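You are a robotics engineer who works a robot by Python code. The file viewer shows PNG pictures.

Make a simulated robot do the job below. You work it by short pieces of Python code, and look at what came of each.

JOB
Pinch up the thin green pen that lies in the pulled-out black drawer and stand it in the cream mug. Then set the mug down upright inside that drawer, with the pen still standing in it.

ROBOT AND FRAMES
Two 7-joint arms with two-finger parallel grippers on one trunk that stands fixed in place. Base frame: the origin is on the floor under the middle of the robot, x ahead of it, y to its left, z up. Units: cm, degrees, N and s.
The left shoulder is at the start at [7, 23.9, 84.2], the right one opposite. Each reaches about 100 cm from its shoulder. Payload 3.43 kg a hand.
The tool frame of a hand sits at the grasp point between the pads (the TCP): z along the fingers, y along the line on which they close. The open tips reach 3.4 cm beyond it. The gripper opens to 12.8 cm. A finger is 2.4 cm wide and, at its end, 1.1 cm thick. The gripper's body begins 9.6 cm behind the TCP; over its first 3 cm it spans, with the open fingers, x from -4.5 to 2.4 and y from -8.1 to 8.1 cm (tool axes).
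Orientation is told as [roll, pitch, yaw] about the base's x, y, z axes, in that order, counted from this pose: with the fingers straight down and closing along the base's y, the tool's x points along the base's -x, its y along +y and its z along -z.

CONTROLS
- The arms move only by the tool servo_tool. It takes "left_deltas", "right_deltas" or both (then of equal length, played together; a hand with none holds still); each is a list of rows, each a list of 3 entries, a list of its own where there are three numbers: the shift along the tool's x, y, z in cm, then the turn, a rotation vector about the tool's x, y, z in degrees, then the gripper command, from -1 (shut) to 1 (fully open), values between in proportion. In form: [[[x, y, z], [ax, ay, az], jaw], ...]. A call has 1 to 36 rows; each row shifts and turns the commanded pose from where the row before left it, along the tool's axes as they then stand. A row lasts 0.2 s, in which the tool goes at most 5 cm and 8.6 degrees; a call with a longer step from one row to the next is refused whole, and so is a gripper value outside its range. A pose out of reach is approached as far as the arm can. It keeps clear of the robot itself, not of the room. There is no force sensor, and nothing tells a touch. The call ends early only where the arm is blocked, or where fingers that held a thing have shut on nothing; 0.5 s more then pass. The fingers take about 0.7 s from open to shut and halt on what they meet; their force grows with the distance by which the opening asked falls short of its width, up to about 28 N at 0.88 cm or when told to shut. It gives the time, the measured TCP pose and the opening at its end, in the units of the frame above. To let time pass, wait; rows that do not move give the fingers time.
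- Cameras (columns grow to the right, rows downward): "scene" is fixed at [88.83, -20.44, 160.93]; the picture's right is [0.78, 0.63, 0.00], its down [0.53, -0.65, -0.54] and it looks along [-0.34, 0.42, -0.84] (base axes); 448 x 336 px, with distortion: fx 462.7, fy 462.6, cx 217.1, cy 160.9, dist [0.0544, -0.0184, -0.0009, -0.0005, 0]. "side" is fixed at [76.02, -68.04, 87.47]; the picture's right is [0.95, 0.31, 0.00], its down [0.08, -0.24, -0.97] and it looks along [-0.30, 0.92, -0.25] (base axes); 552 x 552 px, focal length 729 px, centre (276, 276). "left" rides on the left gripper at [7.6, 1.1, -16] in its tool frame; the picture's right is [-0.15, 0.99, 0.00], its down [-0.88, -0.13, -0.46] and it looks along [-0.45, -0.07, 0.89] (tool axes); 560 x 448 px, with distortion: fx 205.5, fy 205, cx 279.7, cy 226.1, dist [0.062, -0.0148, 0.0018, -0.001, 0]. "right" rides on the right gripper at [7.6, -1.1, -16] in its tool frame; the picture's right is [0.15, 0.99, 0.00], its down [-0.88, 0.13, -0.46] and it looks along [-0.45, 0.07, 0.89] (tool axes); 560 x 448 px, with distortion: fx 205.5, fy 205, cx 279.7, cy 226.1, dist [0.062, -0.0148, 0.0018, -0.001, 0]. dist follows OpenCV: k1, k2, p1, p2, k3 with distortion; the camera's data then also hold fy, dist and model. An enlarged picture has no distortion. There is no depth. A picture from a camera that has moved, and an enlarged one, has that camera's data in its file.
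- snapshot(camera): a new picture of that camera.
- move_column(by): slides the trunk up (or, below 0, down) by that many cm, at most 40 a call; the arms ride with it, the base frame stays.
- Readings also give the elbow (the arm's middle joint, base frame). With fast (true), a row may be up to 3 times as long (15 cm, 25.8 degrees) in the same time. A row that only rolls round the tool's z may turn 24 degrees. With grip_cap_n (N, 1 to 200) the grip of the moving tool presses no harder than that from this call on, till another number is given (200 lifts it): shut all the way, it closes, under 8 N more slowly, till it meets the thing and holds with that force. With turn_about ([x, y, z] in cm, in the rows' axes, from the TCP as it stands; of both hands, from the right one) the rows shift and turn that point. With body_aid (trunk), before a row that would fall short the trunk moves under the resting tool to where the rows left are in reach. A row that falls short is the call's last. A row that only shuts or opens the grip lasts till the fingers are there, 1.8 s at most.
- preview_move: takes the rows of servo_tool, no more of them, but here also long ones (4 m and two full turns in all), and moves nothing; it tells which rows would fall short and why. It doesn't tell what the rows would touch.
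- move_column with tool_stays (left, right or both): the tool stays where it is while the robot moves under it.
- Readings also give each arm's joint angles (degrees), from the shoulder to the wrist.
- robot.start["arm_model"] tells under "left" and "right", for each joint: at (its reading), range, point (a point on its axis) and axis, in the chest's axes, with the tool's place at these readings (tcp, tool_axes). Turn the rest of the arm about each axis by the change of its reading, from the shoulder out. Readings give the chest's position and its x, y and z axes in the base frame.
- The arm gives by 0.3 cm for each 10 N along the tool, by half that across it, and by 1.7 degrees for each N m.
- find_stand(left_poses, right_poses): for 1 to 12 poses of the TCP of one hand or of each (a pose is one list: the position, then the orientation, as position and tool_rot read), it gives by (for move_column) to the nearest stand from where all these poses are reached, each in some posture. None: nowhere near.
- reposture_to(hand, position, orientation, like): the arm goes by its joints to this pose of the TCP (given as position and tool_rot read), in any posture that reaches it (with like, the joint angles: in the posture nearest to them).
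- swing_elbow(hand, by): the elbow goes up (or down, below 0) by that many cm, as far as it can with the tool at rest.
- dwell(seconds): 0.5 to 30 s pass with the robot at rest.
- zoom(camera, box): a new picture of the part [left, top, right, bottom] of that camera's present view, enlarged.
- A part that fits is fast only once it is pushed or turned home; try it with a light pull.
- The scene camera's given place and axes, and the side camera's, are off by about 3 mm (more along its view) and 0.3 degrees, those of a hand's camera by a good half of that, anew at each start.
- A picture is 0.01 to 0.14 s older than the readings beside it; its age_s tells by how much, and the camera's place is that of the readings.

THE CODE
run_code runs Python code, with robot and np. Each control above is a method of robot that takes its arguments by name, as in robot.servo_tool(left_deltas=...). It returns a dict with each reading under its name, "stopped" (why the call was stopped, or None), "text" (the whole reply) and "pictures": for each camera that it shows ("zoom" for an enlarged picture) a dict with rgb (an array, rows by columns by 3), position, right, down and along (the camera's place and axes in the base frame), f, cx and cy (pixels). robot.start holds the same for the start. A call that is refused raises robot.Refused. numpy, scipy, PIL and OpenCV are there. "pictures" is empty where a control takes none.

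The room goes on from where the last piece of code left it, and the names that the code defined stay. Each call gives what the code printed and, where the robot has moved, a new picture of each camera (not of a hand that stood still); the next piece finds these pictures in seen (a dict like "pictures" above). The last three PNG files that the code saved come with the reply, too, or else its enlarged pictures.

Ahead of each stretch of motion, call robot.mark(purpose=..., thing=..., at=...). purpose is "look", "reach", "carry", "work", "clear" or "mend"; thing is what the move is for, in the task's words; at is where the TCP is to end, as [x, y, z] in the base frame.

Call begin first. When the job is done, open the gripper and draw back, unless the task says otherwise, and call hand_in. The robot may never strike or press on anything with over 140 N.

Request:
begin()

```text
The code runs in /workdir/runs/start0.
clock: 0.0
left_position: [39.65, 41.64, 77.77]
left_tool_rot: [0.1, 0.0, 0.1]
left_width: 12.83
left_joint angles: [-4.5, 119.7, 15.7, 127.4, 119.6, -79.9, 40.2]
left_elbow: [11.73, 60.9, 105.92]
right_position: [59.05, 12.03, 80.76]
right_tool_rot: [-0.1, 0.1, 0.0]
right_width: 12.81
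right_joint angles: [113.7, -1.7, -93.4, 71.6, -66.4, 93.6, -106.7]
right_elbow: [46.02, -19.76, 101.41]
trunk travel left (down, up): [-32.2, 61.8]
chest position: [0.37, 0.16, 84.24]
chest axes: [[1.0, 0.0, -0.0034], [0.0, 1.0, -0.0021], [0.0034, 0.0021, 1.0]]
at 0 s; pictures: scene, right, left, side
```

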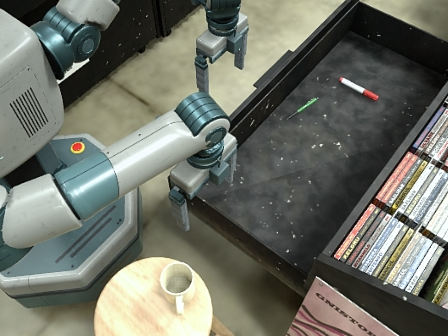

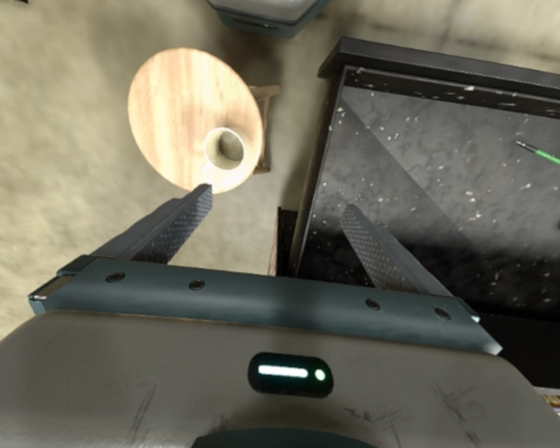

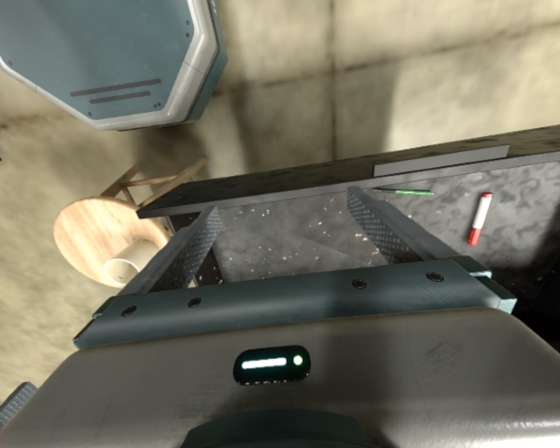

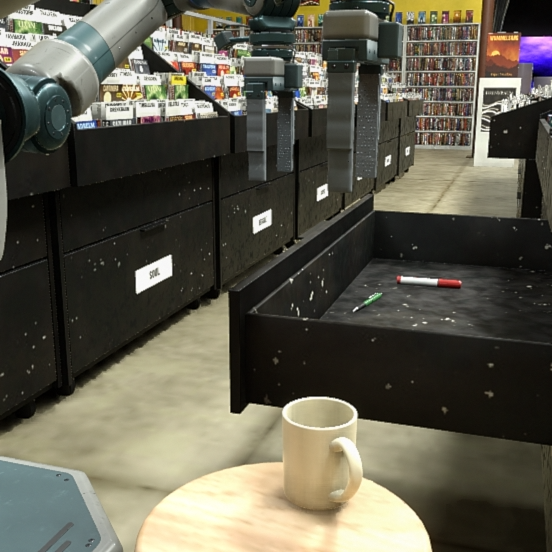

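```python
import numpy as np, cv2
from PIL import Image
print(robot.start.keys())
P0=robot.start['pictures']
for k,v in P0.items():
    print(k,{a:(b if a!='rgb' else b.shape) for a,b in v.items()})
print(robot.start['arm_model'])
Z={}
Z['side_pen']=robot.zoom(camera='side',box=[330,255,422,347])['pictures']['zoom']
Z['scene_pen']=robot.zoom(camera='scene',box=[265,70,345,145])['pictures']['zoom']
Z['side_mug']=robot.zoom(camera='side',box=[255,385,390,520])['pictures']['zoom']
for k,v in Z.items():
    print(k,{a:(b if a!='rgb' else b.shape) for a,b in v.items()})
```

```text
dict_keys(['stopped', 'text', 'clock', 'left_position', 'left_tool_rot', 'left_width', 'left_joint angles', 'left_elbow', 'right_position', 'right_tool_rot', 'right_width', 'right_joint angles', 'right_elbow', 'trunk travel left (down, up)', 'chest position', 'chest axes', 'pictures', 'arm_model'])
scene {'position': array([ 88.83, -20.44, 160.93]), 'right': array([0.7774, 0.629 , 0.    ]), 'down': array([ 0.5294, -0.6543, -0.54  ]), 'along': array([-0.3397,  0.4198, -0.8417]), 'f': 462.7, 'cx': 217.1, 'cy': 160.9, 'fy': 462.6, 'dist': array([ 0.0544, -0.0184, -0.0009, -0.0005,  0.    ]), 'model': 'radial', 'age_s': 0.091, 'rgb': (336, 448, 3)}
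right {'position': array([51.48, 10.94, 96.88]), 'right': array([-0.1453,  0.9894, -0.001 ]), 'down': array([0.8814, 0.1299, 0.4541]), 'along': array([ 0.4494,  0.0652, -0.8909]), 'f': 205.5, 'cx': 279.7, 'cy': 226.1, 'fy': 205.0, 'dist': array([ 0.062 , -0.0148,  0.0018, -0.001 ,  0.    ]), 'model': 'radial', 'age_s': 0.025, 'rgb': (448, 560, 3)}
left {'position': array([31.96, 42.72, 93.78]), 'right': array([ 0.1458,  0.9893, -0.0029]), 'down': array([ 0.8812, -0.1284,  0.4551]), 'along': array([ 0.4498, -0.0689, -0.8904]), 'f': 205.5, 'cx': 279.7, 'cy': 226.1, 'fy': 205.0, 'dist': array([ 0.062 , -0.0148,  0.0018, -0.001 ,  0.    ]), 'model': 'radial', 'age_s': 0.043, 'rgb': (448, 560, 3)}
side {'position': array([ 76.02, -68.04,  87.47]), 'right': array([0.9501, 0.3119, 0.    ]), 'down': array([ 0.078 , -0.2376, -0.9682]), 'along': array([-0.302 ,  0.9199, -0.2501]), 'f': 728.6, 'cx': 276.0, 'cy': 276.0, 'age_s': 0.044, 'rgb': (552, 552, 3)}
{'left': {'at': [-4.49, 119.73, 15.66, 127.41, 119.61, -79.88, 40.17], 'range': [[-66.0, 170.0], [-23.0, 147.0], [-147.0, 147.0], [2.0, 144.0], [-164.0, 164.0], [-115.0, 115.0], [-172.0, 172.0]], 'point': [[6.72, 16.15, 0.09], [6.72, 23.77, 0.11], [7.19, 34.91, 6.49], [11.5, 60.49, 21.9], [21.65, 55.64, 21.64], [38.91, 41.14, 17.67], [38.95, 41.16, 12.17]], 'axis': [[0.0, -1.0, -0.0021], [0.9972, 0.0002, -0.0748], [-0.0371, -0.8673, -0.4963], [0.2066, 0.4793, -0.853], [-0.7541, 0.6335, 0.1733], [-0.6441, -0.7649, -0.0065], [-0.0061, -0.0034, 1.0]], 'slides': [False, False, False, False, False, False, False], 'tcp': [39.06, 41.22, -5.93], 'tool_axes': [[-1.0, -0.0012, -0.0061], [-0.0013, 1.0, 0.0034], [0.0061, 0.0034, -1.0]]}, 'right': {'at': [113.67, -1.68, -93.4, 71.57, -66.39, 93.58, -106.69], 'range': [[-66.0, 170.0], [-23.0,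 147.0], [-147.0, 147.0], [2.0, 144.0], [-164.0, 164.0], [-115.0, 115.0], [-172.0, 172.0]], 'point': [[6.72, -16.51, 0.02], [6.72, -24.12, 0.01], [18.46, -23.76, 5.21], [45.87, -19.65, 17.13], [51.79, -10.3, 19.17], [58.34, 11.58, 20.71], [58.37, 11.6, 15.21]], 'axis': [[0.0, -1.0, -0.0021], [0.4046, 0.0019, -0.9145], [0.9141, 0.0284, 0.4045], [-0.4054, 0.0573, 0.9123], [0.2864, 0.9558, 0.0672], [-0.9578, 0.2873, -0.0047], [0.0058, 0.0033, -1.0]], 'slides': [False, False, False, False, False, False, False], 'tcp': [58.48, 11.66, -2.89], 'tool_axes': [[-1.0, 0.0002, -0.0058], [0.0002, 1.0, 0.0033], [0.0058, 0.0033, -1.0]]}}
side_pen {'position': array([ 76.02, -68.04,  87.47]), 'right': array([0.9501, 0.3119, 0.    ]), 'down': array([ 0.078 , -0.2376, -0.9682]), 'along': array([-0.302 ,  0.9199, -0.2501]), 'f': 4371.8, 'cx': -324.0, 'cy': 126.0, 'age_s': 0.09, 'rgb': (552, 552, 3)}
scene_pen {'position': array([ 88.83, -20.44, 160.93]), 'right': array([0.7774, 0.629 , 0.    ]), 'down': array([ 0.5294, -0.6543, -0.54  ]), 'along': array([-0.3397,  0.4198, -0.8417]), 'f': 2059.4, 'cx': -165.9, 'cy': 403.2, 'age_s': 0.054, 'rgb': (333, 448, 3)}
side_mug {'position': array([ 76.02, -68.04,  87.47]), 'right': array([0.9501, 0.3119, 0.    ]), 'down': array([ 0.078 , -0.2376, -0.9682]), 'along': array([-0.302 ,  0.9199, -0.2501]), 'f': 2979.3, 'cx': 85.9, 'cy': -445.7, 'age_s': 0.058, 'rgb': (552, 552, 3)}
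at 5 s; pictures: 002_zoom.png, 003_zoom.png, 004_zoom.png
```

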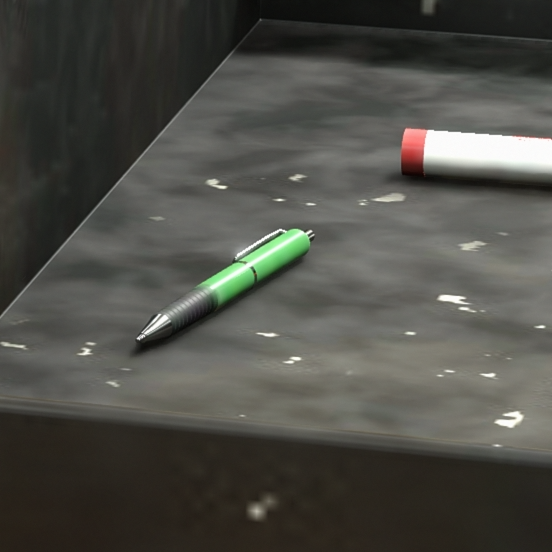

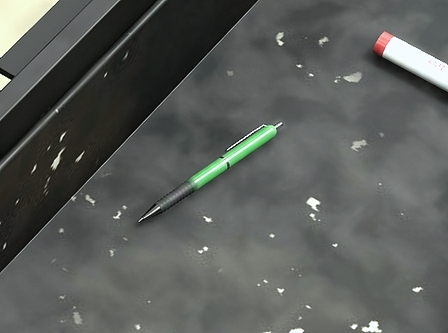

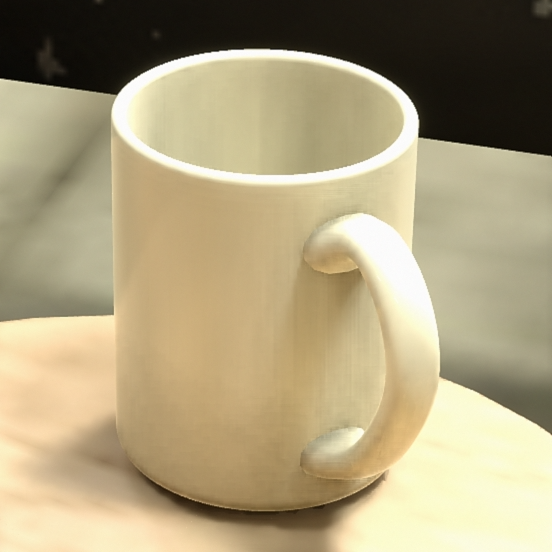

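```python
def ray(c,u,v):
    if 'dist' in c and c.get('dist') is not None:
        K=np.array([[c['f'],0,c['cx']],[0,c.get('fy',c['f']),c['cy']],[0,0,1]])
        x,y=cv2.undistortPointsIter(np.array([[[u,v]]],float),K,np.array(c['dist']),None,None,(3,100,1e-9))[0,0]
    else:
        x,y=(u-c['cx'])/c['f'],(v-c['cy'])/c['f']
    d=np.array(c['along'])+x*np.array(c['right'])+y*np.array(c['down'])
    return np.array(c['position'],float),d/np.linalg.norm(d)
def tri(*obs):
    A=np.zeros((3,3));b=np.zeros(3);R=[ray(*o) for o in obs]
    for p,d in R:
        M=np.eye(3)-np.outer(d,d);A+=M;b+=M@p
    X=np.linalg.solve(A,b)
    return X.round(2),[round(float(np.linalg.norm(np.cross(X-p,d))),2) for p,d in R]
def onz(c,u,v,z):
    p,d=ray(c,u,v);return (p+d*(z-p[2])/d[2]).round(2)
def proj(c,X):
    X=np.atleast_2d(X)-np.array(c['position'])
    x=X@c['right']/(X@c['along']);y=X@c['down']/(X@c['along'])
    if c.get('dist') is not None:
        k1,k2,p1,p2,k3=c['dist'];r=x*x+y*y;s=1+k1*r+k2*r*r
        x,y=x*s+2*p1*x*y+p2*(r+2*x*x),y*s+p1*(r+2*y*y)+2*p2*x*y
    return np.c_[c['cx']+c['f']*x,c['cy']+c.get('fy',c['f'])*y]
print('tip',tri((Z['side_pen'],137,341),(Z['scene_pen'],139,221)))
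print('end',tri((Z['side_pen'],313,234),(Z['scene_pen'],282,123)))
print('ring',tri((Z['side_pen'],248,271),(Z['scene_pen'],224,162)))
print('green start',tri((Z['side_pen'],208,296),(Z['scene_pen'],193,184)))
print('marker',tri((Z['side_pen'],404,152),(Z['scene_pen'],378,42)))
Z['scene_mug']=robot.zoom(camera='scene',box=[130,248,230,323])['pictures']['zoom']
Z['right_mug']=robot.zoom(camera='right',box=[165,110,285,206])['pictures']['zoom']
Z['left_pen']=robot.zoom(camera='left',box=[355,150,455,230])['pictures']['zoom']
```

```text
tip (array([49.12, 62.05, 46.22]), [0.47, 0.47])
end (array([52.17, 75.96, 46.26]), [0.42, 0.42])
ring (array([51.01, 70.08, 46.49]), [0.38, 0.38])
green start (array([50.33, 67.07, 46.4 ]), [0.43, 0.43])
marker (array([53.57, 86.92, 46.53]), [0.44, 0.44])
at 10 s; pictures: 005_zoom.png, 006_zoom.png, 007_zoom.png
```

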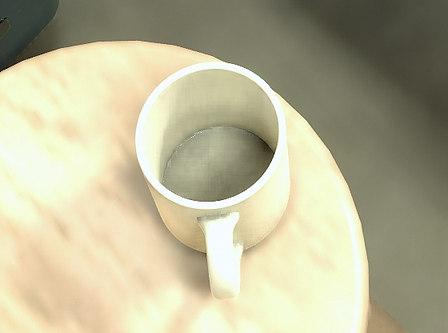

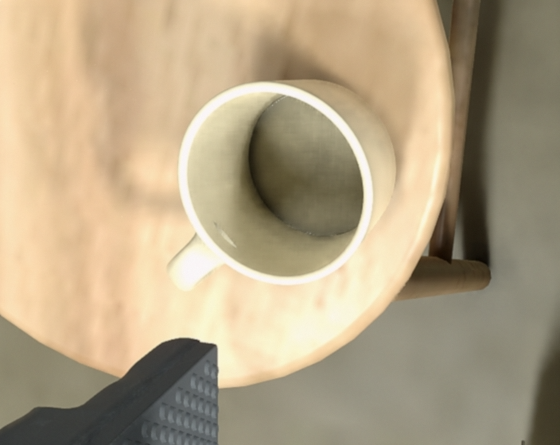

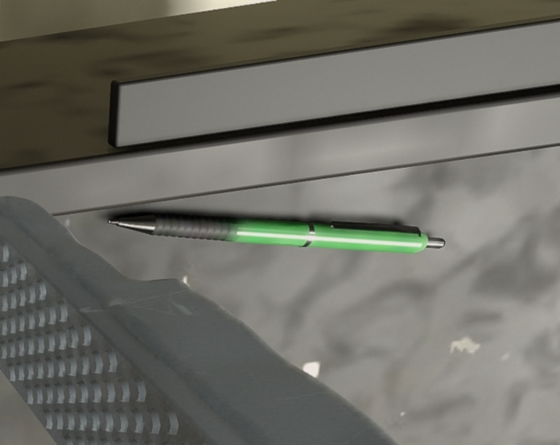

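```python
from scipy.optimize import least_squares
print('tip',tri((Z['side_pen'],137,341),(Z['scene_pen'],139,221),(Z['left_pen'],108,220)))
print('end',tri((Z['side_pen'],313,234),(Z['scene_pen'],282,123),(Z['left_pen'],445,243)))
print('ring',tri((Z['side_pen'],248,271),(Z['scene_pen'],224,162),(Z['left_pen'],310,236)))
rim={'side_mug':[(111,112),(419,121),(265,49),(265,184),(160,63),(380,72),(160,164),(380,164)],
'scene_mug':[(136,137),(286,136),(212,62),(208,209),(159,85),(265,86),(263,187),(157,189)],
'right_mug':[(179,170),(373,197),(268,82),(288,285),(208,102),(338,115),(210,248),(347,262)]}
def fitrim(rim,x0):
    def res(p):
        r=[]
        for k,pts in rim.items():
            for u,v in pts:
                o,d=ray(Z[k],u,v);X=o+d*(p[2]-o[2])/d[2]
                r.append(np.hypot(*(X[:2]-p[:2]))-p[3])
        return r
    s=least_squares(res,x0);return s.x.round(2),np.round(s.fun,2)
print(fitrim(rim,[57,0,55,4]))
for k in rim:
    print(k,fitrim({j:rim[j] for j in rim if j!=k},[57,0,55,4])[0])
Z['side_dr']=robot.zoom(camera='side',box=[210,170,470,430])['pictures']['zoom']
Z['scene_dr']=robot.zoom(camera='scene',box=[150,130,400,320])['pictures']['zoom']
Z['scene_dr2']=robot.zoom(camera='scene',box=[228,0,448,165])['pictures']['zoom']
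```

```text
tip (array([49.26, 61.85, 46.41]), [0.55, 0.41, 0.16])
end (array([52.29, 75.88, 46.42]), [0.51, 0.35, 0.23])
ring (array([51.1 , 70.09, 46.59]), [0.46, 0.33, 0.22])
(array([58.48,  1.21, 54.06,  4.02]), array([ 0.27, -0.33,  0.06,  0.03,  0.3 , -0.11,  0.23, -0.23, -0.61,
        0.5 , -0.17,  0.12, -0.55,  0.13,  0.48, -0.3 ,  0.19, -0.12,
        0.23, -0.21,  0.3 ,  0.05, -0.04, -0.21]))
side_mug [58.61  1.22 53.68  4.03]
scene_mug [58.25  1.06 54.12  4.03]
right_mug [58.56  1.38 54.    4.01]
at 14 s; pictures: 008_zoom.png, 009_zoom.png, 010_zoom.png
```

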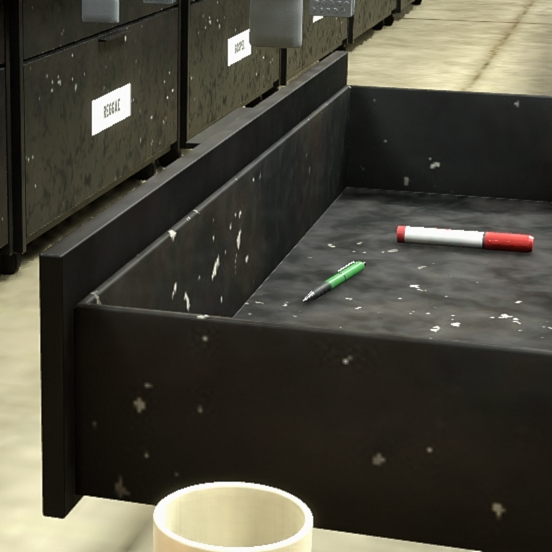

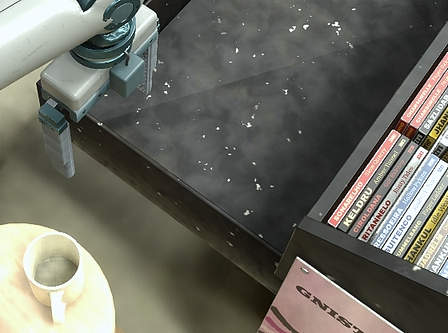

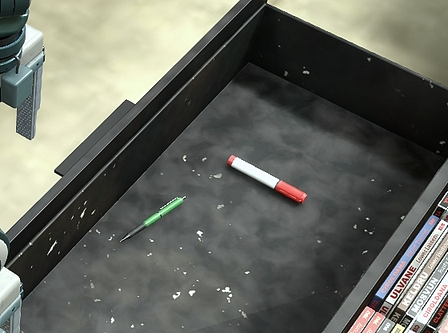

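```python
print('far floor corner',tri((Z['side_dr'],346,187),(Z['scene_dr2'],249,62)))
print('far top corner',tri((Z['side_dr'],349,87),(Z['scene_dr2'],267,5)))
print('near top corner outer',tri((Z['side_dr'],77,305),(P0['right'],345,66)))
print('front panel top near corner',tri((Z['side_dr'],41,254),(P0['right'],342,37)))
for u,v in [(249,62),(150,171),(60,268)]: print('floor edge',onz(Z['scene_dr2'],u,v,45.9))
for u,v in [(258,0),(0,272)]: print('floor edge',onz(Z['scene_pen'],u,v,45.9))
for u,v in [(77,305),(550,352)]: print('side wall',onz(Z['side_dr'],u,v,58.3))
for u,v in [(85,113),(282,254)]: print('side wall',onz(Z['scene_dr'],u,v,58.3))
for u,v in [(41,254),(62,256),(347,52),(334,51)]: print('front top',onz(Z['side_dr'],u,v,62))
print('handle',tri((Z['side_mug'],362,215),(Z['scene_mug'],223,232)), onz(Z['scene_mug'],226,298,49),onz(Z['right_mug'],175,281,50))
print('mug base', onz(Z['side_mug'],268,510,44),onz(Z['side_mug'],268,510,43.5))
Z['side_cab']=robot.zoom(camera='side',box=[400,80,552,232])['pictures']['zoom']
Z['right_dr']=robot.zoom(camera='right',box=[250,20,560,330])['pictures']['zoom']
Z['left_dr']=robot.zoom(camera='left',box=[40,110,340,350])['pictures']['zoom']
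```

```text
far floor corner (array([ 43.89, 110.05,  45.69]), [0.55, 0.55])
far top corner (array([ 43.78, 110.52,  57.61]), [0.57, 0.57])
near top corner outer (array([43.15, 19.46, 58.12]), [0.05, 0.05])
front panel top near corner (array([41.41, 17.43, 61.88]), [0.11, 0.11])
floor edge [ 44.56 109.73  45.9 ]
floor edge [45.11 77.2  45.9 ]
floor edge [45.31 52.3  45.9 ]
floor edge [44.55 85.43 45.9 ]
floor edge [44.54 52.54 45.9 ]
side wall [43.3  18.92 58.3 ]
side wall [72.14 18.96 58.3 ]
side wall [49.44 19.55 58.3 ]
side wall [82.7 19.8 58.3]
front top [41.71 16.98 62.  ]
front top [43.09 16.96 62.  ]
front top [ 43.04 109.43  62.  ]
front top [ 41.44 109.77  62.  ]
handle (array([62.07, -1.87, 53.05]), [0.58, 0.58]) [64.12 -3.65 49.  ] [63.89 -4.6  50.  ]
mug base [59.05 -1.15 44.  ] [58.85 -0.38 43.5 ]
at 19 s; pictures: 011_zoom.png, 012_zoom.png, 013_zoom.png
```

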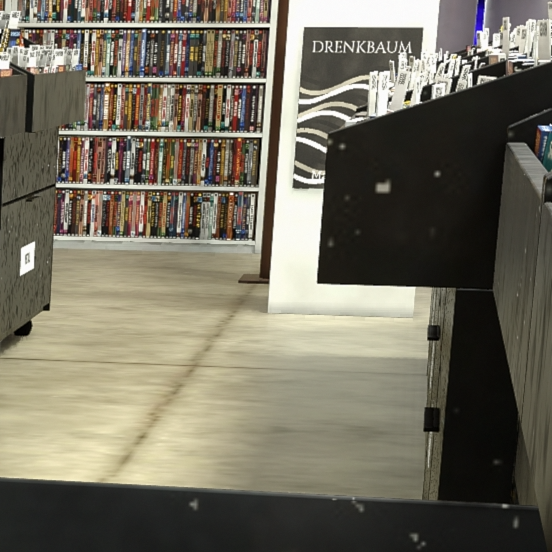

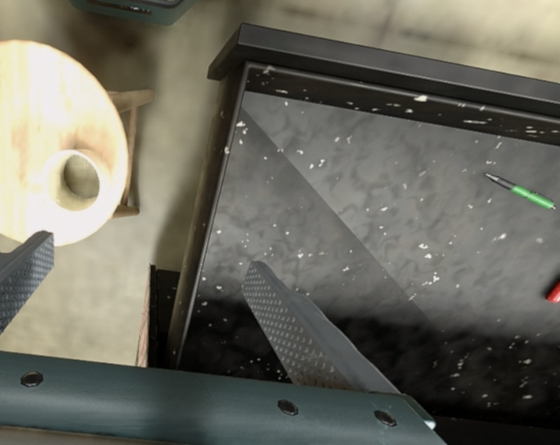

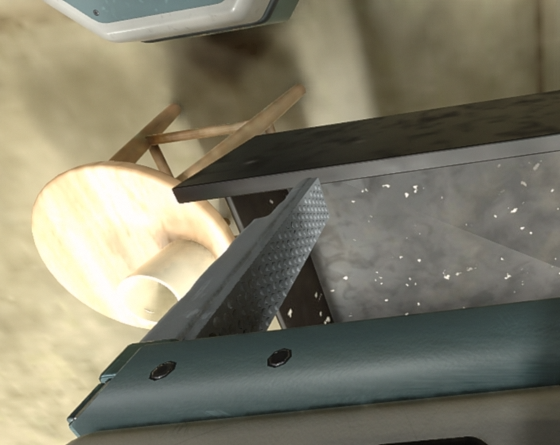

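```python
Z['side_gr']=robot.zoom(camera='side',box=[220,0,420,200])['pictures']['zoom']
Z['scene_gr']=robot.zoom(camera='scene',box=[140,125,280,235])['pictures']['zoom']
Z['scene_gl']=robot.zoom(camera='scene',box=[160,0,290,100])['pictures']['zoom']
```

```text
at 24 s; pictures: 014_zoom.png, 015_zoom.png, 016_zoom.png
```

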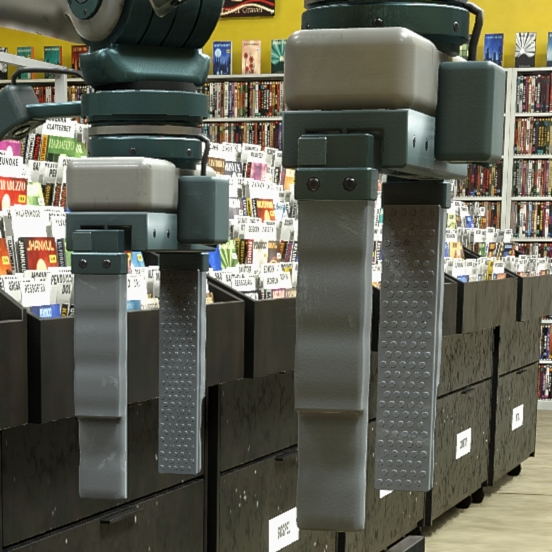

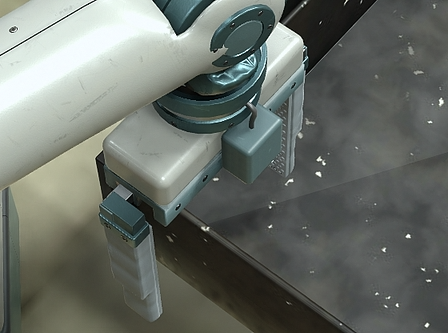

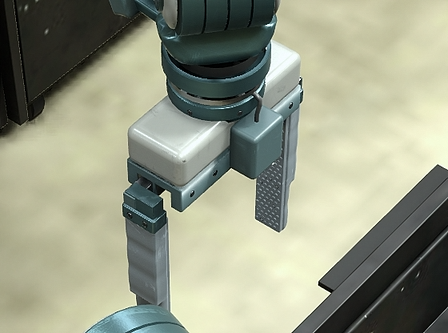

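```python
from scipy.spatial.transform import Rotation as Rot, Slerp
R0=np.diag([-1.,1,-1])
def rpy2R(r): return Rot.from_euler('xyz',r,degrees=True).as_matrix()@R0
def R2rpy(R): return Rot.from_matrix(R@R0.T).as_euler('xyz',degrees=True)
S=robot.start
def draw(c,segs,name,s=2):
    im=cv2.resize(np.ascontiguousarray(c['rgb']),None,fx=s,fy=s,interpolation=cv2.INTER_CUBIC)
    for pts,col in segs:
        q=(proj(c,np.array(pts))*s).round().astype(np.int32)
        cv2.polylines(im,[q],False,col,1,cv2.LINE_AA)
    Image.fromarray(im).save(name)
def hand_segs(p,R,w,hb=6.6):
    T=lambda a:np.array(p)+np.array(a)@R.T
    sg=[]
    for z in (-9.6,):
        sg.append((T([[2.4,hb,z],[-2.4,hb,z],[-2.4,-hb,z],[2.4,-hb,z],[2.4,hb,z]]),(255,0,0)))
    for s in (1,-1):
        sg.append((T([[1.2,s*w/2,3.4],[-1.2,s*w/2,3.4],[-1.2,s*(w/2+1.1),3.4],[1.2,s*(w/2+1.1),3.4],[1.2,s*w/2,3.4]]),(255,255,0)))
    return sg
sg=hand_segs(S['left_position'],rpy2R(S['left_tool_rot']),12.8)+hand_segs(S['right_position'],rpy2R(S['right_tool_rot']),12.8)
draw(Z['side_gr'],sg,'a.png');draw(Z['scene_gr'],sg,'b.png');draw(Z['scene_gl'],sg,'c.png')
```

```text
at 24 s; pictures: a.png, b.png, c.png
```

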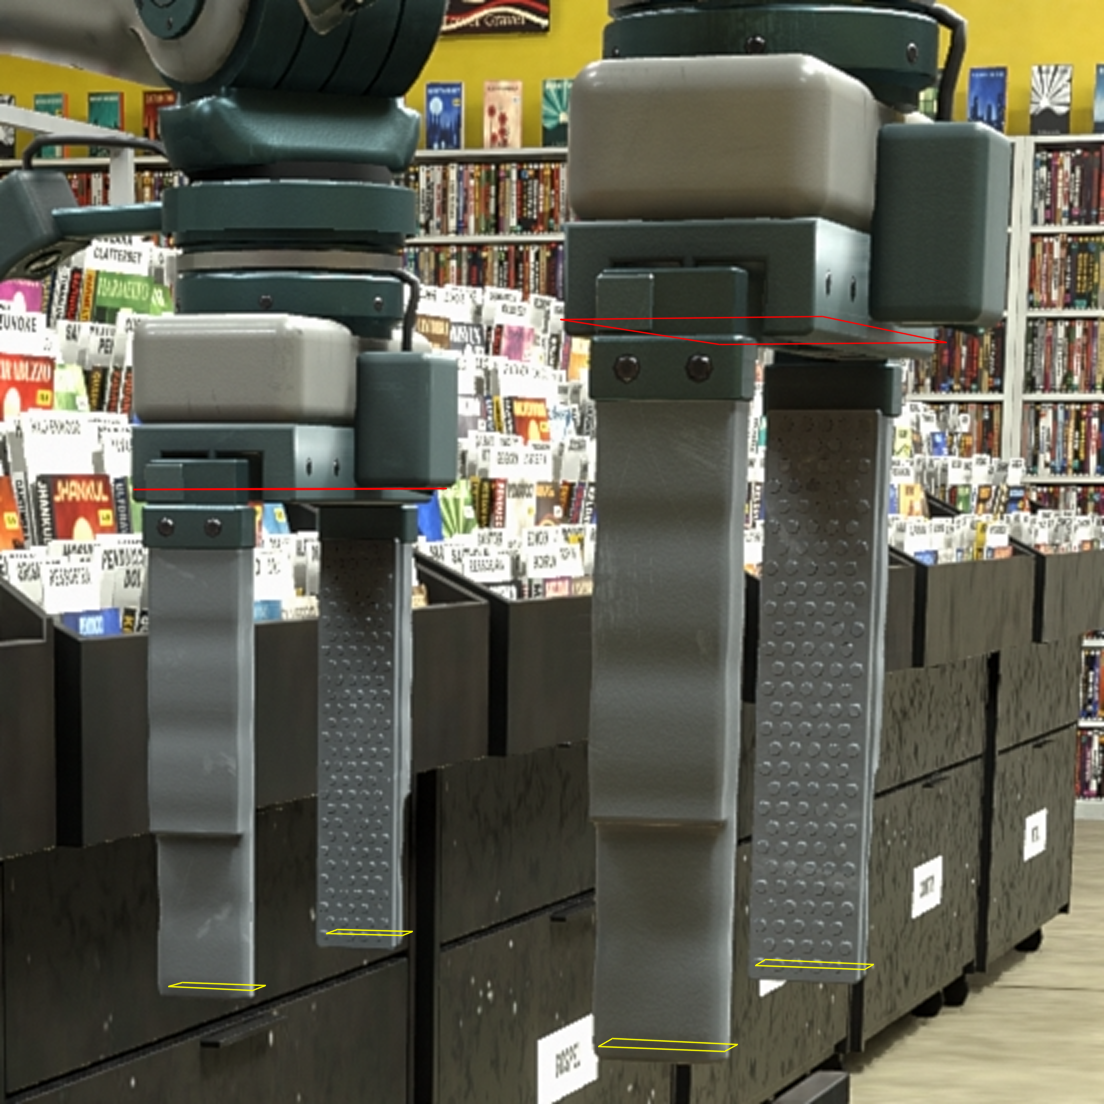

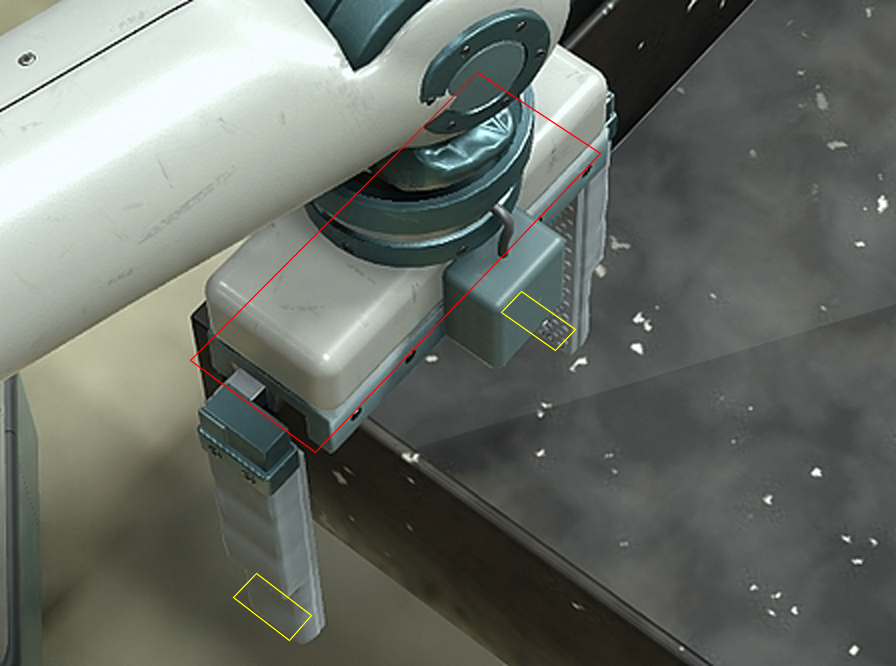

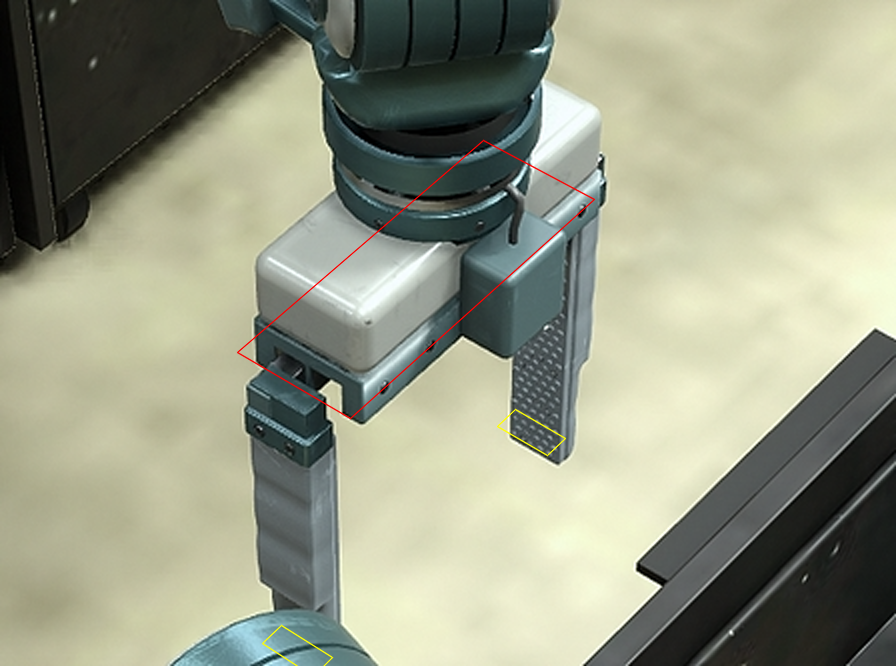

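```python
def corr(c,p):
    d=dict(c);Rm=Rot.from_rotvec(np.radians(p[3:6])).as_matrix()
    d['position']=np.array(c['position'])+p[:3]
    for k in('right','down','along'): d[k]=Rm@np.array(c[k])
    return d
def TP(S,h,a): return np.array(S[h+'_position'])+rpy2R(S[h+'_tool_rot'])@np.array(a,float)
known=[('side','side_gr',TP(S,'right',[0,-7.3,3.4]),(662/2,1060/2)),('side','side_gr',TP(S,'right',[0,6.4,3.4]),(806/2,982/2)),
('side','side_gr',TP(S,'left',[0,-7.3,3.4]),(205/2,997/2)),('side','side_gr',TP(S,'left',[0,6.4,3.4]),(357/2,947/2)),
('scene','scene_gr',TP(S,'right',[-2.3,-6.5,-9.6]),(331/2,454/2)),('scene','scene_gl',TP(S,'left',[-2.3,-6.5,-9.6]),(361/2,424/2)),
('scene','scene_gl',TP(S,'left',[-1.2,6.4,3.4]),(559/2,465/2)),('scene','scene_gr',TP(S,'right',[-1.2,-7.5,3.4]),(308/2,645/2))]
ties={'tip':[('side','side_pen',137,341),('scene','scene_pen',139,221),('left','left_pen',108,220),('right','right_dr',485,172.5)],
'end':[('side','side_pen',313,234),('scene','scene_pen',282,123),('left','left_pen',445,243)],
'ring':[('side','side_pen',246,273),('scene','scene_pen',224,162),('left','left_pen',310,236)],
'ffc':[('side','side_pen',261,19),('scene','scene_dr2',249,62)],
'fpc':[('side','side_dr',41,254),('right','right_dr',242,23)]}
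cams=['side','scene','left','right'];sig={'side':(.35,.3),'scene':(.35,.3),'left':(.2,.2),'right':(.2,.2)}
def BA():
    tn=list(ties)
    x0=np.r_[np.zeros(6*len(cams)),np.concatenate([tri(*[(Z[k],u,v) for _,k,u,v in ties[t]])[0] for t in tn]),58.5,1.2,54,4]
    def res(x):
        cp={c:x[6*i:6*i+6] for i,c in enumerate(cams)};r=[]
        for c in cams: r+=list(cp[c][:3]/sig[c][0])+list(cp[c][3:]/sig[c][1])
        def e(c,k,X,uv,s):
            cc=corr(Z[k],cp[c]);dist=np.linalg.norm(X-cc['position'])
            return list((proj(cc,X)[0]-uv)*dist/cc['f']/s)
        for c,k,X,uv in known: r+=e(c,k,X,uv,.1)
        for i,t in enumerate(tn):
            X=x[6*len(cams)+3*i:][:3]
            for c,k,u,v in ties[t]: r+=e(c,k,X,(u,v),.08)
        m=x[-4:]
        for k,pts in rim.items():
            cc=corr(Z[k],cp[k.split('_')[0]])
            a=np.linspace(0,2*np.pi,2000);C=np.c_[m[0]+m[3]*np.cos(a),m[1]+m[3]*np.sin(a),a*0+m[2]];q=proj(cc,C).astype(np.float32)
            for uv in pts: r.append(cv2.pointPolygonTest(q,(float(uv[0]),float(uv[1])),True)*np.linalg.norm(m[:3]-cc['position'])/cc['f']/.08)
        return np.array(r)
    from scipy.optimize._numdiff import approx_derivative
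    s=least_squares(res,x0,jac=lambda x:approx_derivative(res,x,abs_step=1e-2))
    x=s.x;cp={c:x[6*i:6*i+6] for i,c in enumerate(cams)}
    pts={t:x[6*len(cams)+3*i:][:3] for i,t in enumerate(tn)}
    print('rms',np.sqrt(np.mean(s.fun**2)).round(2),'max',np.abs(s.fun).max().round(2))
    for c in cams: print(c,cp[c].round(2))
    for t in tn: print(t,pts[t].round(2))
    print('mug',x[-4:].round(2))
    return cp,pts,x[-4:]
cp,pts,mug=BA()

def pose(S,h): return np.array(S[h+'_position'],float),rpy2R(S[h+'_tool_rot'])
def jaw(w): return float(np.clip(w/12.8*2-1,-1,1))
def bez(P,t):
    P=[np.array(p,float) for p in P]
    while len(P)>1: P=[a*(1-t)+b*t for a,b in zip(P[:-1],P[1:])]
    return P[0]
def ease(t): t=np.clip(t,0,1);return t*t*(3-2*t)
def path(P,Ra,Rb,ja,jb,n,rw=(0,1),jw=(0,1)):
    ts=np.linspace(0,1,400);Q=np.array([bez(P,t) for t in ts]);s=np.r_[0,np.cumsum(np.linalg.norm(np.diff(Q,axis=0),axis=1))]+ts*1e-6
    rv=Rot.from_matrix(Ra.T@Rb).as_rotvec();out=[]
    for i in range(1,n+1):
        u=i/n;t=np.interp(ease(u)*s[-1],s,ts)
        out.append((bez(P,t),Ra@Rot.from_rotvec(rv*ease((u-rw[0])/(rw[1]-rw[0]))).as_matrix(),float(ja+(jb-ja)*np.clip((u-jw[0])/(jw[1]-jw[0]),0,1))))
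    return out
def rows(p,R,poses):
    o=[]
    for q,Q,j in poses:
        o.append([[float(v) for v in R.T@(q-p)],[float(v) for v in Rot.from_matrix(R.T@Q).as_rotvec(degrees=True)],j]);p,R=q,Q
    return o
def mx(r): return max(np.linalg.norm(a[0]) for a in r).round(2),max(np.linalg.norm(a[1]) for a in r).round(2)
d=pts['end']-pts['tip'];d[2]=0;Lpen=np.linalg.norm(d);d/=Lpen;az=np.degrees(np.arctan2(d[1],d[0]));print(Lpen,az)
TH=22
Rg=rpy2R([0,TH,az]);print(Rg.round(2))
corner=pts['tip']+8.6*d;corner[2]=46.1
pg=corner-Rg@np.array([-1.2,0,3.4]);print(pg)
pl,Rl=pose(S,'left');pr,Rr=pose(S,'right')
pre=pg+[0.3,0,5]
L=path([pl,[pre[0],pre[1]-3,77],pre],Rl,Rg,1,jaw(3.2),20,rw=(0,.85),jw=(0,.6))
Rt=path([pr,[56,-14,81],[43,-30,80]],Rr,Rr,1,1,20)
rl,rr=rows(pl,Rl,L),rows(pr,Rr,Rt);print(mx(rl),mx(rr))
print(robot.preview_move(left_deltas=rows(pl,Rl,L+[(pg,Rg,jaw(3.2))]),right_deltas=rr+[[[0,0,0],[0,0,0],1]])['text'])
```

```text
rms 0.48 max 1.56
side [-0.13  0.12  0.1   0.16 -0.17 -0.11]
scene [ 0.07 -0.32  0.13  0.01  0.39 -0.06]
left [-0.03 -0.06 -0.09 -0.1   0.05 -0.03]
right [ 0.16  0.02 -0.2  -0.05 -0.1  -0.21]
tip [49.1  61.46 47.  ]
end [52.14 75.37 47.02]
ring [50.93 69.67 47.12]
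ffc [ 44.04 109.27  46.55]
fpc [41.7  17.36 62.21]
mug [58.39  1.13 54.45  3.98]
14.236510425443328 77.66219103844726
[[-0.2  -0.98 -0.08]
 [-0.91  0.21 -0.37]
 [ 0.37  0.   -0.93]]
[50.96733615 70.02369216 49.70195302]
(np.float64(3.18), np.float64(7.07)) (np.float64(3.41), np.float64(0.0))
left hand would fall short: row 21 (row 21: joint 1, 5 at its end (1 is at the shoulder); short by 2.1 cm and 0.0 degrees; another posture of the arm reaches the last pose; with body_aid the robot looks for a place from which the rows are in reach)
at 27 s; pictures: scene, side
```

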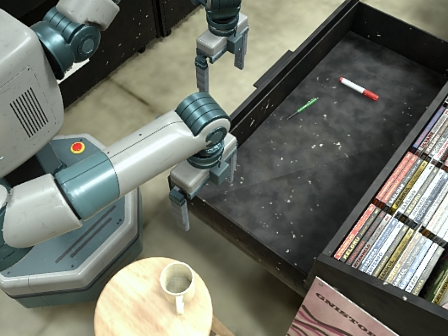

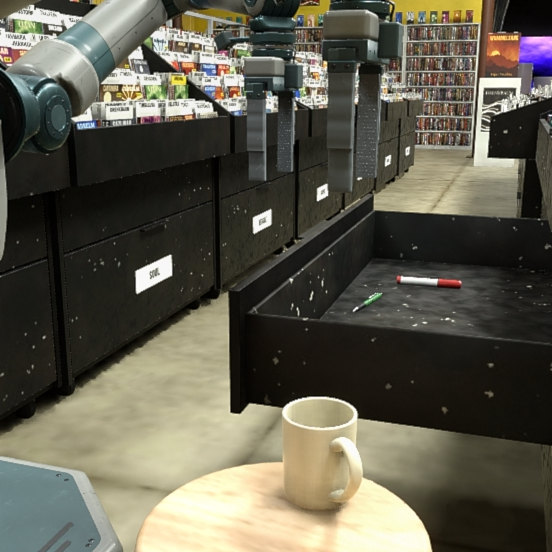

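```python
AM=robot.start['arm_model']
def fk(h,q,St=None,dz=0):
    St=St or S;m=AM[h];R=np.eye(3);t=np.zeros(3);Pp=[]
    for i in range(7):
        a=np.array(m['axis'][i]);a=a/np.linalg.norm(a);p=np.array(m['point'][i]);Pp.append(R@p+t)
        Ri=Rot.from_rotvec(a*np.radians(q[i]-m['at'][i])).as_matrix();t=R@(p-Ri@p)+t;R=R@Ri
    C=np.array(St['chest axes']).T;c=np.array(St['chest position'])+[0,0,dz]
    return C@(R@np.array(m['tcp'])+t)+c,C@R@np.array(m['tool_axes']).T,[C@p+c for p in Pp]
print(fk('left',S['left_joint angles'])[:2])
def ik(h,p,Rt,q0,ez=None,dz=0,St=None):
    rg=np.array(AM[h]['range'])
    def res(q):
        a,R,Pp=fk(h,q,St,dz)
        r=np.r_[a-p,Rot.from_matrix(R.T@Rt).as_rotvec(degrees=True)*.5,(q-q0)*.002]
        return r if ez is None else np.r_[r,(Pp[3][2]-ez)*.1]
    s=least_squares(res,np.clip(q0,rg[:,0]+.1,rg[:,1]-.1),bounds=(rg[:,0],rg[:,1]))
    return s.x.round(1),np.abs(s.fun[:6]).max().round(2),fk(h,s.x,St,dz)[2][3].round(1)
corner=pts['tip']+8.6*d;corner[2]=46.6
pg=corner-Rg@np.array([-1.2,0,3.4])
Rrel=rpy2R([0,0,0])
key={'hi':(pg+[2,-3,22],Rg),'pre':(pg+[0,0,6],Rg),'grasp':(pg,Rg),'rel':(np.array([56.5,1.1,57]),rpy2R([0,-45,0])),'mug':(np.array([58.4,1.1,52.5]),rpy2R([0,0,0])),'place':(np.array([60,42,54]),rpy2R([0,0,0]))}
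print(rpy2R([0,-45,0]).round(2))
rng=np.random.default_rng(0)
for k,(p,R) in key.items():
    print(k);sol=[]
    for ez in (75,88):
      for q0 in ([80,40,-80,60,-80,80,0],[80,40,-80,60,100,-80,0],[80,40,-80,60,100,-80,120],[80,40,-80,60,-80,80,-120]):
        q,e,el=ik('left',p,R,np.array(q0,float),ez)
        if e<.3 and not any(np.abs(q-s).max()<6 for s in sol): sol.append(q);print('  ',q,e,el)
```

```text
(array([39.4193306 , 41.36583816, 78.09799675]), array([[-1.00001924, -0.00162822,  0.00305901],
       [-0.00155283,  1.00000692,  0.00107116],
       [-0.00305657,  0.00107408, -1.00002712]]))
[[-0.71  0.    0.71]
 [ 0.    1.    0.  ]
 [-0.71  0.   -0.71]]
hi
   [  90.5   70.3  -71.3   55.1  -79.9  115.  -111.5] 0.1 [24.5 63.2 85.5]
   [  90.5   70.3  -71.3   55.2  100.2 -115.    68.6] 0.1 [24.4 63.2 85.5]
   [ 102.4   70.6  -91.3   54.6  -72.1  110.5 -113. ] 0.0 [24.  63.3 87.9]
   [ 102.6   70.6  -91.7   54.6  108.  -110.4   67. ] 0.0 [24.  63.3 87.9]
pre
   [  52.1   67.2  -34.    52.5  -94.6  109.3 -121.1] 0.0 [23.2 62.7 75.2]
   [  52.1   67.2  -33.9   52.5   85.4 -109.3   58.9] 0.0 [23.2 62.7 75.2]
   [ 109.    68.9 -137.9   52.5  -47.5   84.7 -129.5] 0.0 [24.4 63.1 87.7]
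   [ 109.4   68.7 -138.7   52.5  133.   -84.5   50.3] 0.0 [24.4 63.1 87.8]
grasp
   [  54.    67.9  -50.1   49.1  -85.5   98.8 -124.5] 0.0 [23.2 62.7 75.1]
   [ 54.   68.  -50.1  49.2  94.6 -98.8  55.5] 0.0 [23.2 62.7 75.1]
   [ 103.3   64.8 -147.    49.3  -35.9   77.2 -136.4] 0.01 [27.  62.  86.1]
   [ 103.3   64.8 -147.    49.3  144.1  -77.2   43.6] 0.01 [27.  62.  86.2]
rel
   [  77.8   17.8  -96.   126.1 -148.4  102.7  -75.6] 0.0 [47.8 33.9 75.1]
   [  77.6   17.8  -95.8  126.1   31.5 -102.8  104.2] 0.0 [47.8 33.9 75. ]
   [  97.    12.3 -116.6  126.1 -139.7   88.6  -56.2] 0.0 [49.4 30.2 88. ]
   [  96.9   12.4 -116.5  126.2   40.2  -88.7  123.6] 0.0 [49.4 30.2 87.9]
mug
   [  76.8   16.9  -84.2   95.3 -102.4   93.  -102.5] 0.0 [48.  33.3 75. ]
   [ 76.8  16.9 -84.2  95.3  77.6 -93.   77.5] 0.0 [48.  33.3 75. ]
   [  96.7   14.1 -112.3   95.3  -85.1   68.9 -101. ] 0.0 [49.2 31.4 87.9]
   [  96.7   14.1 -112.3   95.3   94.9  -68.9   79.1] 0.0 [49.2 31.4 88. ]
place
   [  65.6   57.9  -64.8   96.3 -102.2   95.4 -145. ] 0.0 [30.7 58.6 75.1]
   [ 65.5  57.9 -64.6  96.3  77.7 -95.5  35. ] 0.0 [30.7 58.6 75.1]
   [ 101.6   57.5 -117.6   96.3  -85.5   71.7 -143.4] 0.0 [32.3 58.5 87.9]
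   [ 101.7   57.5 -117.7   96.3   94.5  -71.7   36.6] 0.0 [32.3 58.5 87.9]
at 27 s; pictures: none, as the robot has not moved
```

```python
hi=pg+[1.5,-1,18]
q,e,el=ik('left',hi,Rg,np.array([85,70,-70,55,100,-108,65.]),87);print(hi,q,e,el,R2rpy(Rg))
qa=np.array(S['left_joint angles'])
for t in np.linspace(0,1,11):
    p,R,Pp=fk('left',qa+(q-qa)*t);print(round(t,1),p.round(1),R2rpy(R).round(0),Pp[3].round(0))
qhi=q
```

```text
[52.46733615 69.02369216 68.20195302] [  99.7   71.1  -94.7   51.7  109.1 -106.6   61.9] 0.0 [23.9 63.4 86.9] [ 0.         22.         77.66219104]
0.0 [39.4 41.4 78.1] [ 0. -0.  0.] [ 12.  61. 106.]
0.1 [40.6 47.5 78.8] [-4. -2. 14.] [  8.  63. 103.]
0.2 [41.  53.2 78.2] [-9. -1. 26.] [ 6. 64. 99.]
0.3 [41.2 58.  76.3] [-13.   2.  36.] [ 5. 66. 95.]
0.4 [41.7 61.7 73.6] [-16.   7.  44.] [ 6. 66. 91.]
0.5 [42.7 64.1 70.5] [-17.  12.  51.] [ 7. 67. 87.]
0.6 [44.3 65.5 67.7] [-16.  18.  56.] [10. 67. 85.]
0.7 [46.3 66.4 65.6] [-14.  22.  61.] [13. 66. 83.]
0.8 [48.5 67.  64.9] [-10.  24.  66.] [17. 66. 83.]
0.9 [50.7 67.8 65.6] [-5. 24. 72.] [21. 65. 84.]
1.0 [52.4 69.  68.2] [ 0. 22. 78.] [24. 63. 87.]
at 27 s; pictures: none, as the robot has not moved
```

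```python
hi=np.array([52.5,66,77.]);Rhi=rpy2R([0,10,65])
q,e,el=ik('left',hi,Rhi,np.array([85,70,-70,55,100,-108,65.]),88);print(hi,q,e,el)
for t in np.linspace(0,1,11):
    p,R,Pp=fk('left',qa+(q-qa)*t);print(round(t,1),p.round(1),R2rpy(R).round(0),Pp[3].round(0),[(p+R@[0,s*7.5,3.4]).round(0) for s in(1,-1)])
qhi=q
```

```text
[52.5 66.  77. ] [ 104.7   71.7  -83.9   66.9   95.8 -115.    63.4] 0.01 [23.  63.6 88.8]
0.0 [39.4 41.4 78.1] [ 0. -0.  0.] [ 12.  61. 106.] [array([39., 49., 75.]), array([39., 34., 75.])]
0.1 [40.2 47.3 79.3] [-2. -3. 12.] [  8.  63. 103.] [array([39., 55., 76.]), array([42., 40., 76.])]
0.2 [40.4 52.6 79.3] [-6. -4. 23.] [ 6. 64. 99.] [array([38., 59., 75.]), array([44., 46., 77.])]
0.3 [40.6 57.1 78.2] [-10.  -3.  32.] [ 5. 65. 95.] [array([37., 63., 74.]), array([45., 50., 76.])]
0.4 [41.1 60.4 76.4] [-12.   0.  39.] [ 5. 66. 91.] [array([37., 66., 71.]), array([46., 54., 75.])]
0.5 [42.3 62.6 74.3] [-14.   4.  45.] [ 7. 67. 88.] [array([37., 67., 69.]), array([48., 57., 73.])]
0.6 [44.  63.9 72.6] [-13.   7.  49.] [10. 67. 86.] [array([39., 68., 68.]), array([50., 59., 71.])]
0.7 [46.2 64.6 71.8] [-12.  10.  53.] [13. 66. 84.] [array([40., 68., 67.]), array([52., 60., 70.])]
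0.8 [48.6 65.  72. ] [-9. 12. 56.] [17. 66. 85.] [array([42., 68., 68.]), array([55., 60., 70.])]
0.9 [50.8 65.3 73.7] [-5. 12. 60.] [20. 65. 86.] [array([44., 68., 70.]), array([57., 61., 71.])]
1.0 [52.5 66.  77. ] [-0. 10. 65.] [23. 64. 89.] [array([45., 69., 74.]), array([59., 62., 74.])]
at 27 s; pictures: none, as the robot has not moved
```

```python
hi=np.array([52.5,66,76.5]);Rhi=rpy2R([0,4,60])
qhi,e,el=ik('left',hi,Rhi,np.array([85,70,-70,55,100,-108,65.]),88);print(qhi,e,el)
robot.mark(purpose='reach',thing='thin green pen',at=[float(v) for v in pg.round(1)])
S1=robot.reposture_to(hand='left',position=hi.tolist(),orientation=[0,4,60],like=qhi.tolist())
print(S1['text'])
```

```text
[ 101.8   73.5  -80.1   73.6   90.9 -113.3   61.3] 0.0 [21.9 64.1 87.9]
clock: 34.7
left_position: [52.53, 66.02, 76.63]
left_tool_rot: [0.0, 4.0, 60.2]
left_width: 12.83
left_joint angles: [103.2, 73.8, -81.1, 74.4, 91.4, -113.4, 62.0]
left_elbow: [21.41, 64.09, 87.93]
right_position: [59.06, 12.06, 80.76]
right_tool_rot: [-0.1, 0.1, 0.0]
right_width: 12.81
right_joint angles: [114.0, -1.7, -93.8, 71.6, -66.0, 93.4, -106.8]
right_elbow: [46.2, -19.28, 101.27]
trunk travel left (down, up): [-32.2, 61.8]
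chest position: [0.41, 0.2, 84.22]
chest axes: [[1.0, 0.0, -0.0038], [0.0, 1.0, -0.0027], [0.0038, 0.0027, 1.0]]
at 35 s; pictures: scene, left, side
```

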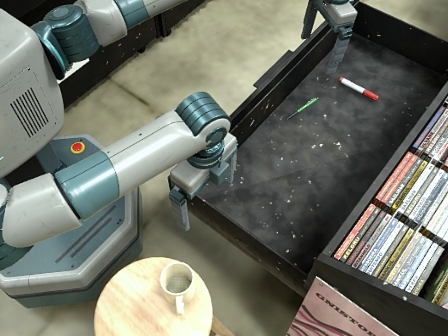

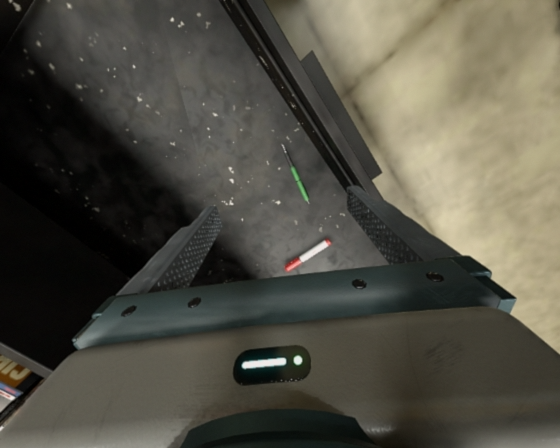

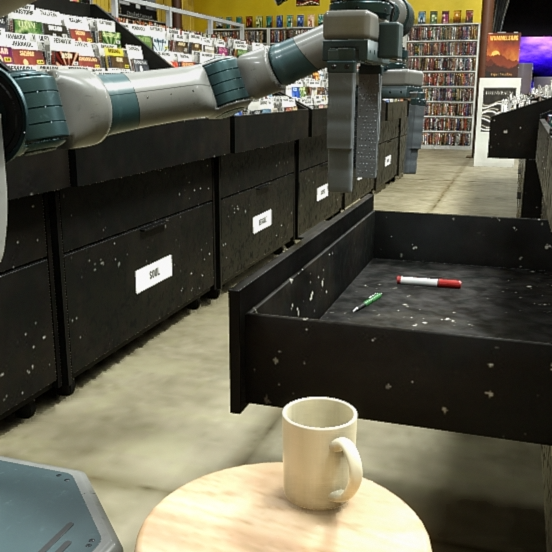

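```python
Z['l2_pen']=robot.zoom(camera='left',box=[248,136,343,212])['pictures']['zoom']
print(proj(Z['l2_pen'],[pts['tip'],pts['ring'],pts['end']]))
pl,Rl=pose(S1,'left');pr,Rr=pose(S1,'right')
pre=pg+[0,0,2.5]
L=path([pl,pre+[0.6,0,10],pre],Rl,Rg,1,jaw(3.2),16,rw=(0,.85),jw=(0,.35))
Rt=path([pr,[56,-14,81],[45,-32,80]],Rr,Rr,1,1,16)
rl,rr=rows(pl,Rl,L),rows(pr,Rr,Rt);print(mx(rl),mx(rr))
print(robot.preview_move(left_deltas=rows(pl,Rl,L+[(pg,Rg,jaw(3.2))]),right_deltas=rr+[[[0,0,0],[0,0,0],1]])['text'])
Image.fromarray(Z['l2_pen']['rgb']).save('a.png')
```

```text
[[191.19716829  35.53603086]
 [288.39693347 253.65891499]
 [349.91434714 387.71346375]]
(np.float64(2.27), np.float64(2.75)) (np.float64(4.35), np.float64(0.0))
every row is in reach
at 40 s; pictures: scene, side, a.png
```

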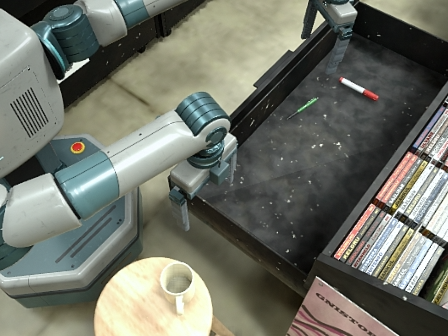

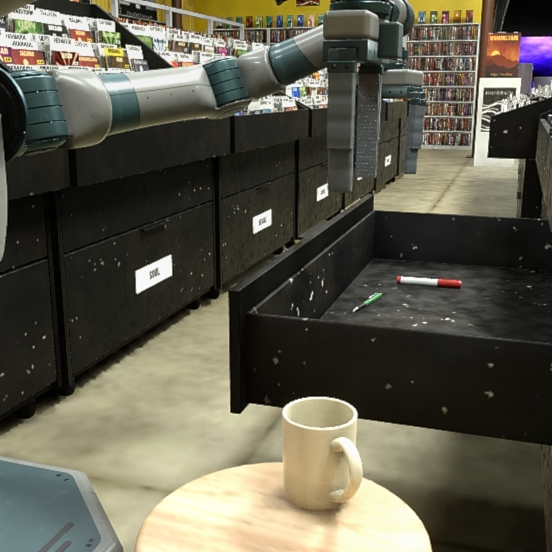

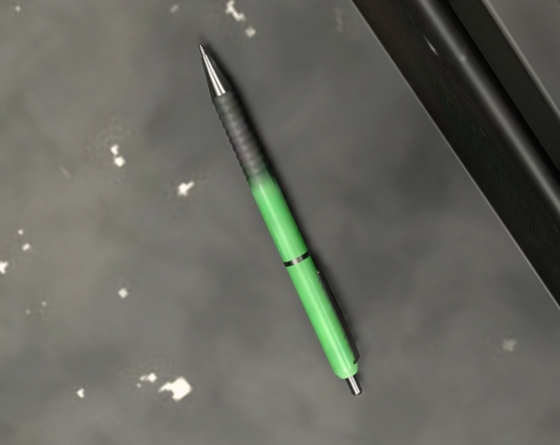

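```python
pre=pg+[-0.1,0.15,2.0]
L=path([pl,pre+[0.6,0,10],pre],Rl,Rg,1,jaw(3.2),16,rw=(0,.85),jw=(0,.35))
robot.mark(purpose='reach',thing='thin green pen',at=[float(v) for v in pg.round(1)])
S2=robot.servo_tool(left_deltas=rows(pl,Rl,L),right_deltas=rr)
print(S2['text'],pre)
Z['s3']=robot.zoom(camera='side',box=[330,245,422,337])['pictures']['zoom']
Z['c3']=robot.zoom(camera='scene',box=[270,72,345,128])['pictures']['zoom']
Z['l3']=robot.zoom(camera='left',box=[200,110,360,238])['pictures']['zoom']
sg=hand_segs(*pose(S2,'left'),S2['left_width'])+[([pts['tip'],pts['end']],(255,0,255))]
draw(corr(Z['s3'],cp['side']),sg,'a.png');draw(corr(Z['c3'],cp['scene']),sg,'b.png');draw(Z['l3'],sg,'c.png')
```

```text
clock: 44.9
left_position: [50.94, 70.11, 52.01]
left_tool_rot: [0.2, 22.0, 77.6]
left_width: 3.14
left_joint angles: [76.0, 71.8, -87.3, 51.0, 111.5, -91.7, 54.7]
left_elbow: [22.98, 63.45, 80.59]
right_position: [44.89, -32.12, 79.89]
right_tool_rot: [-0.1, 0.1, 0.0]
right_width: 12.81
right_joint angles: [119.5, 61.5, -92.8, 122.7, -65.4, 101.6, -116.6]
right_elbow: [27.55, -60.16, 95.4]
left joints allow a turn about the tool's z of: [220.0, -120.0]
right joints allow a turn about the tool's z of: [300.0, -60.0]
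trunk travel left (down, up): [-32.2, 61.8]
chest position: [0.17, 0.14, 84.24]
chest axes: [[1.0, -0.0001, -0.0031], [0.0001, 1.0, -0.001], [0.0031, 0.001, 1.0]] [50.86733615 70.17369216 52.20195302]
at 47 s; pictures: scene, right, left, side, a.png, b.png, c.png
```

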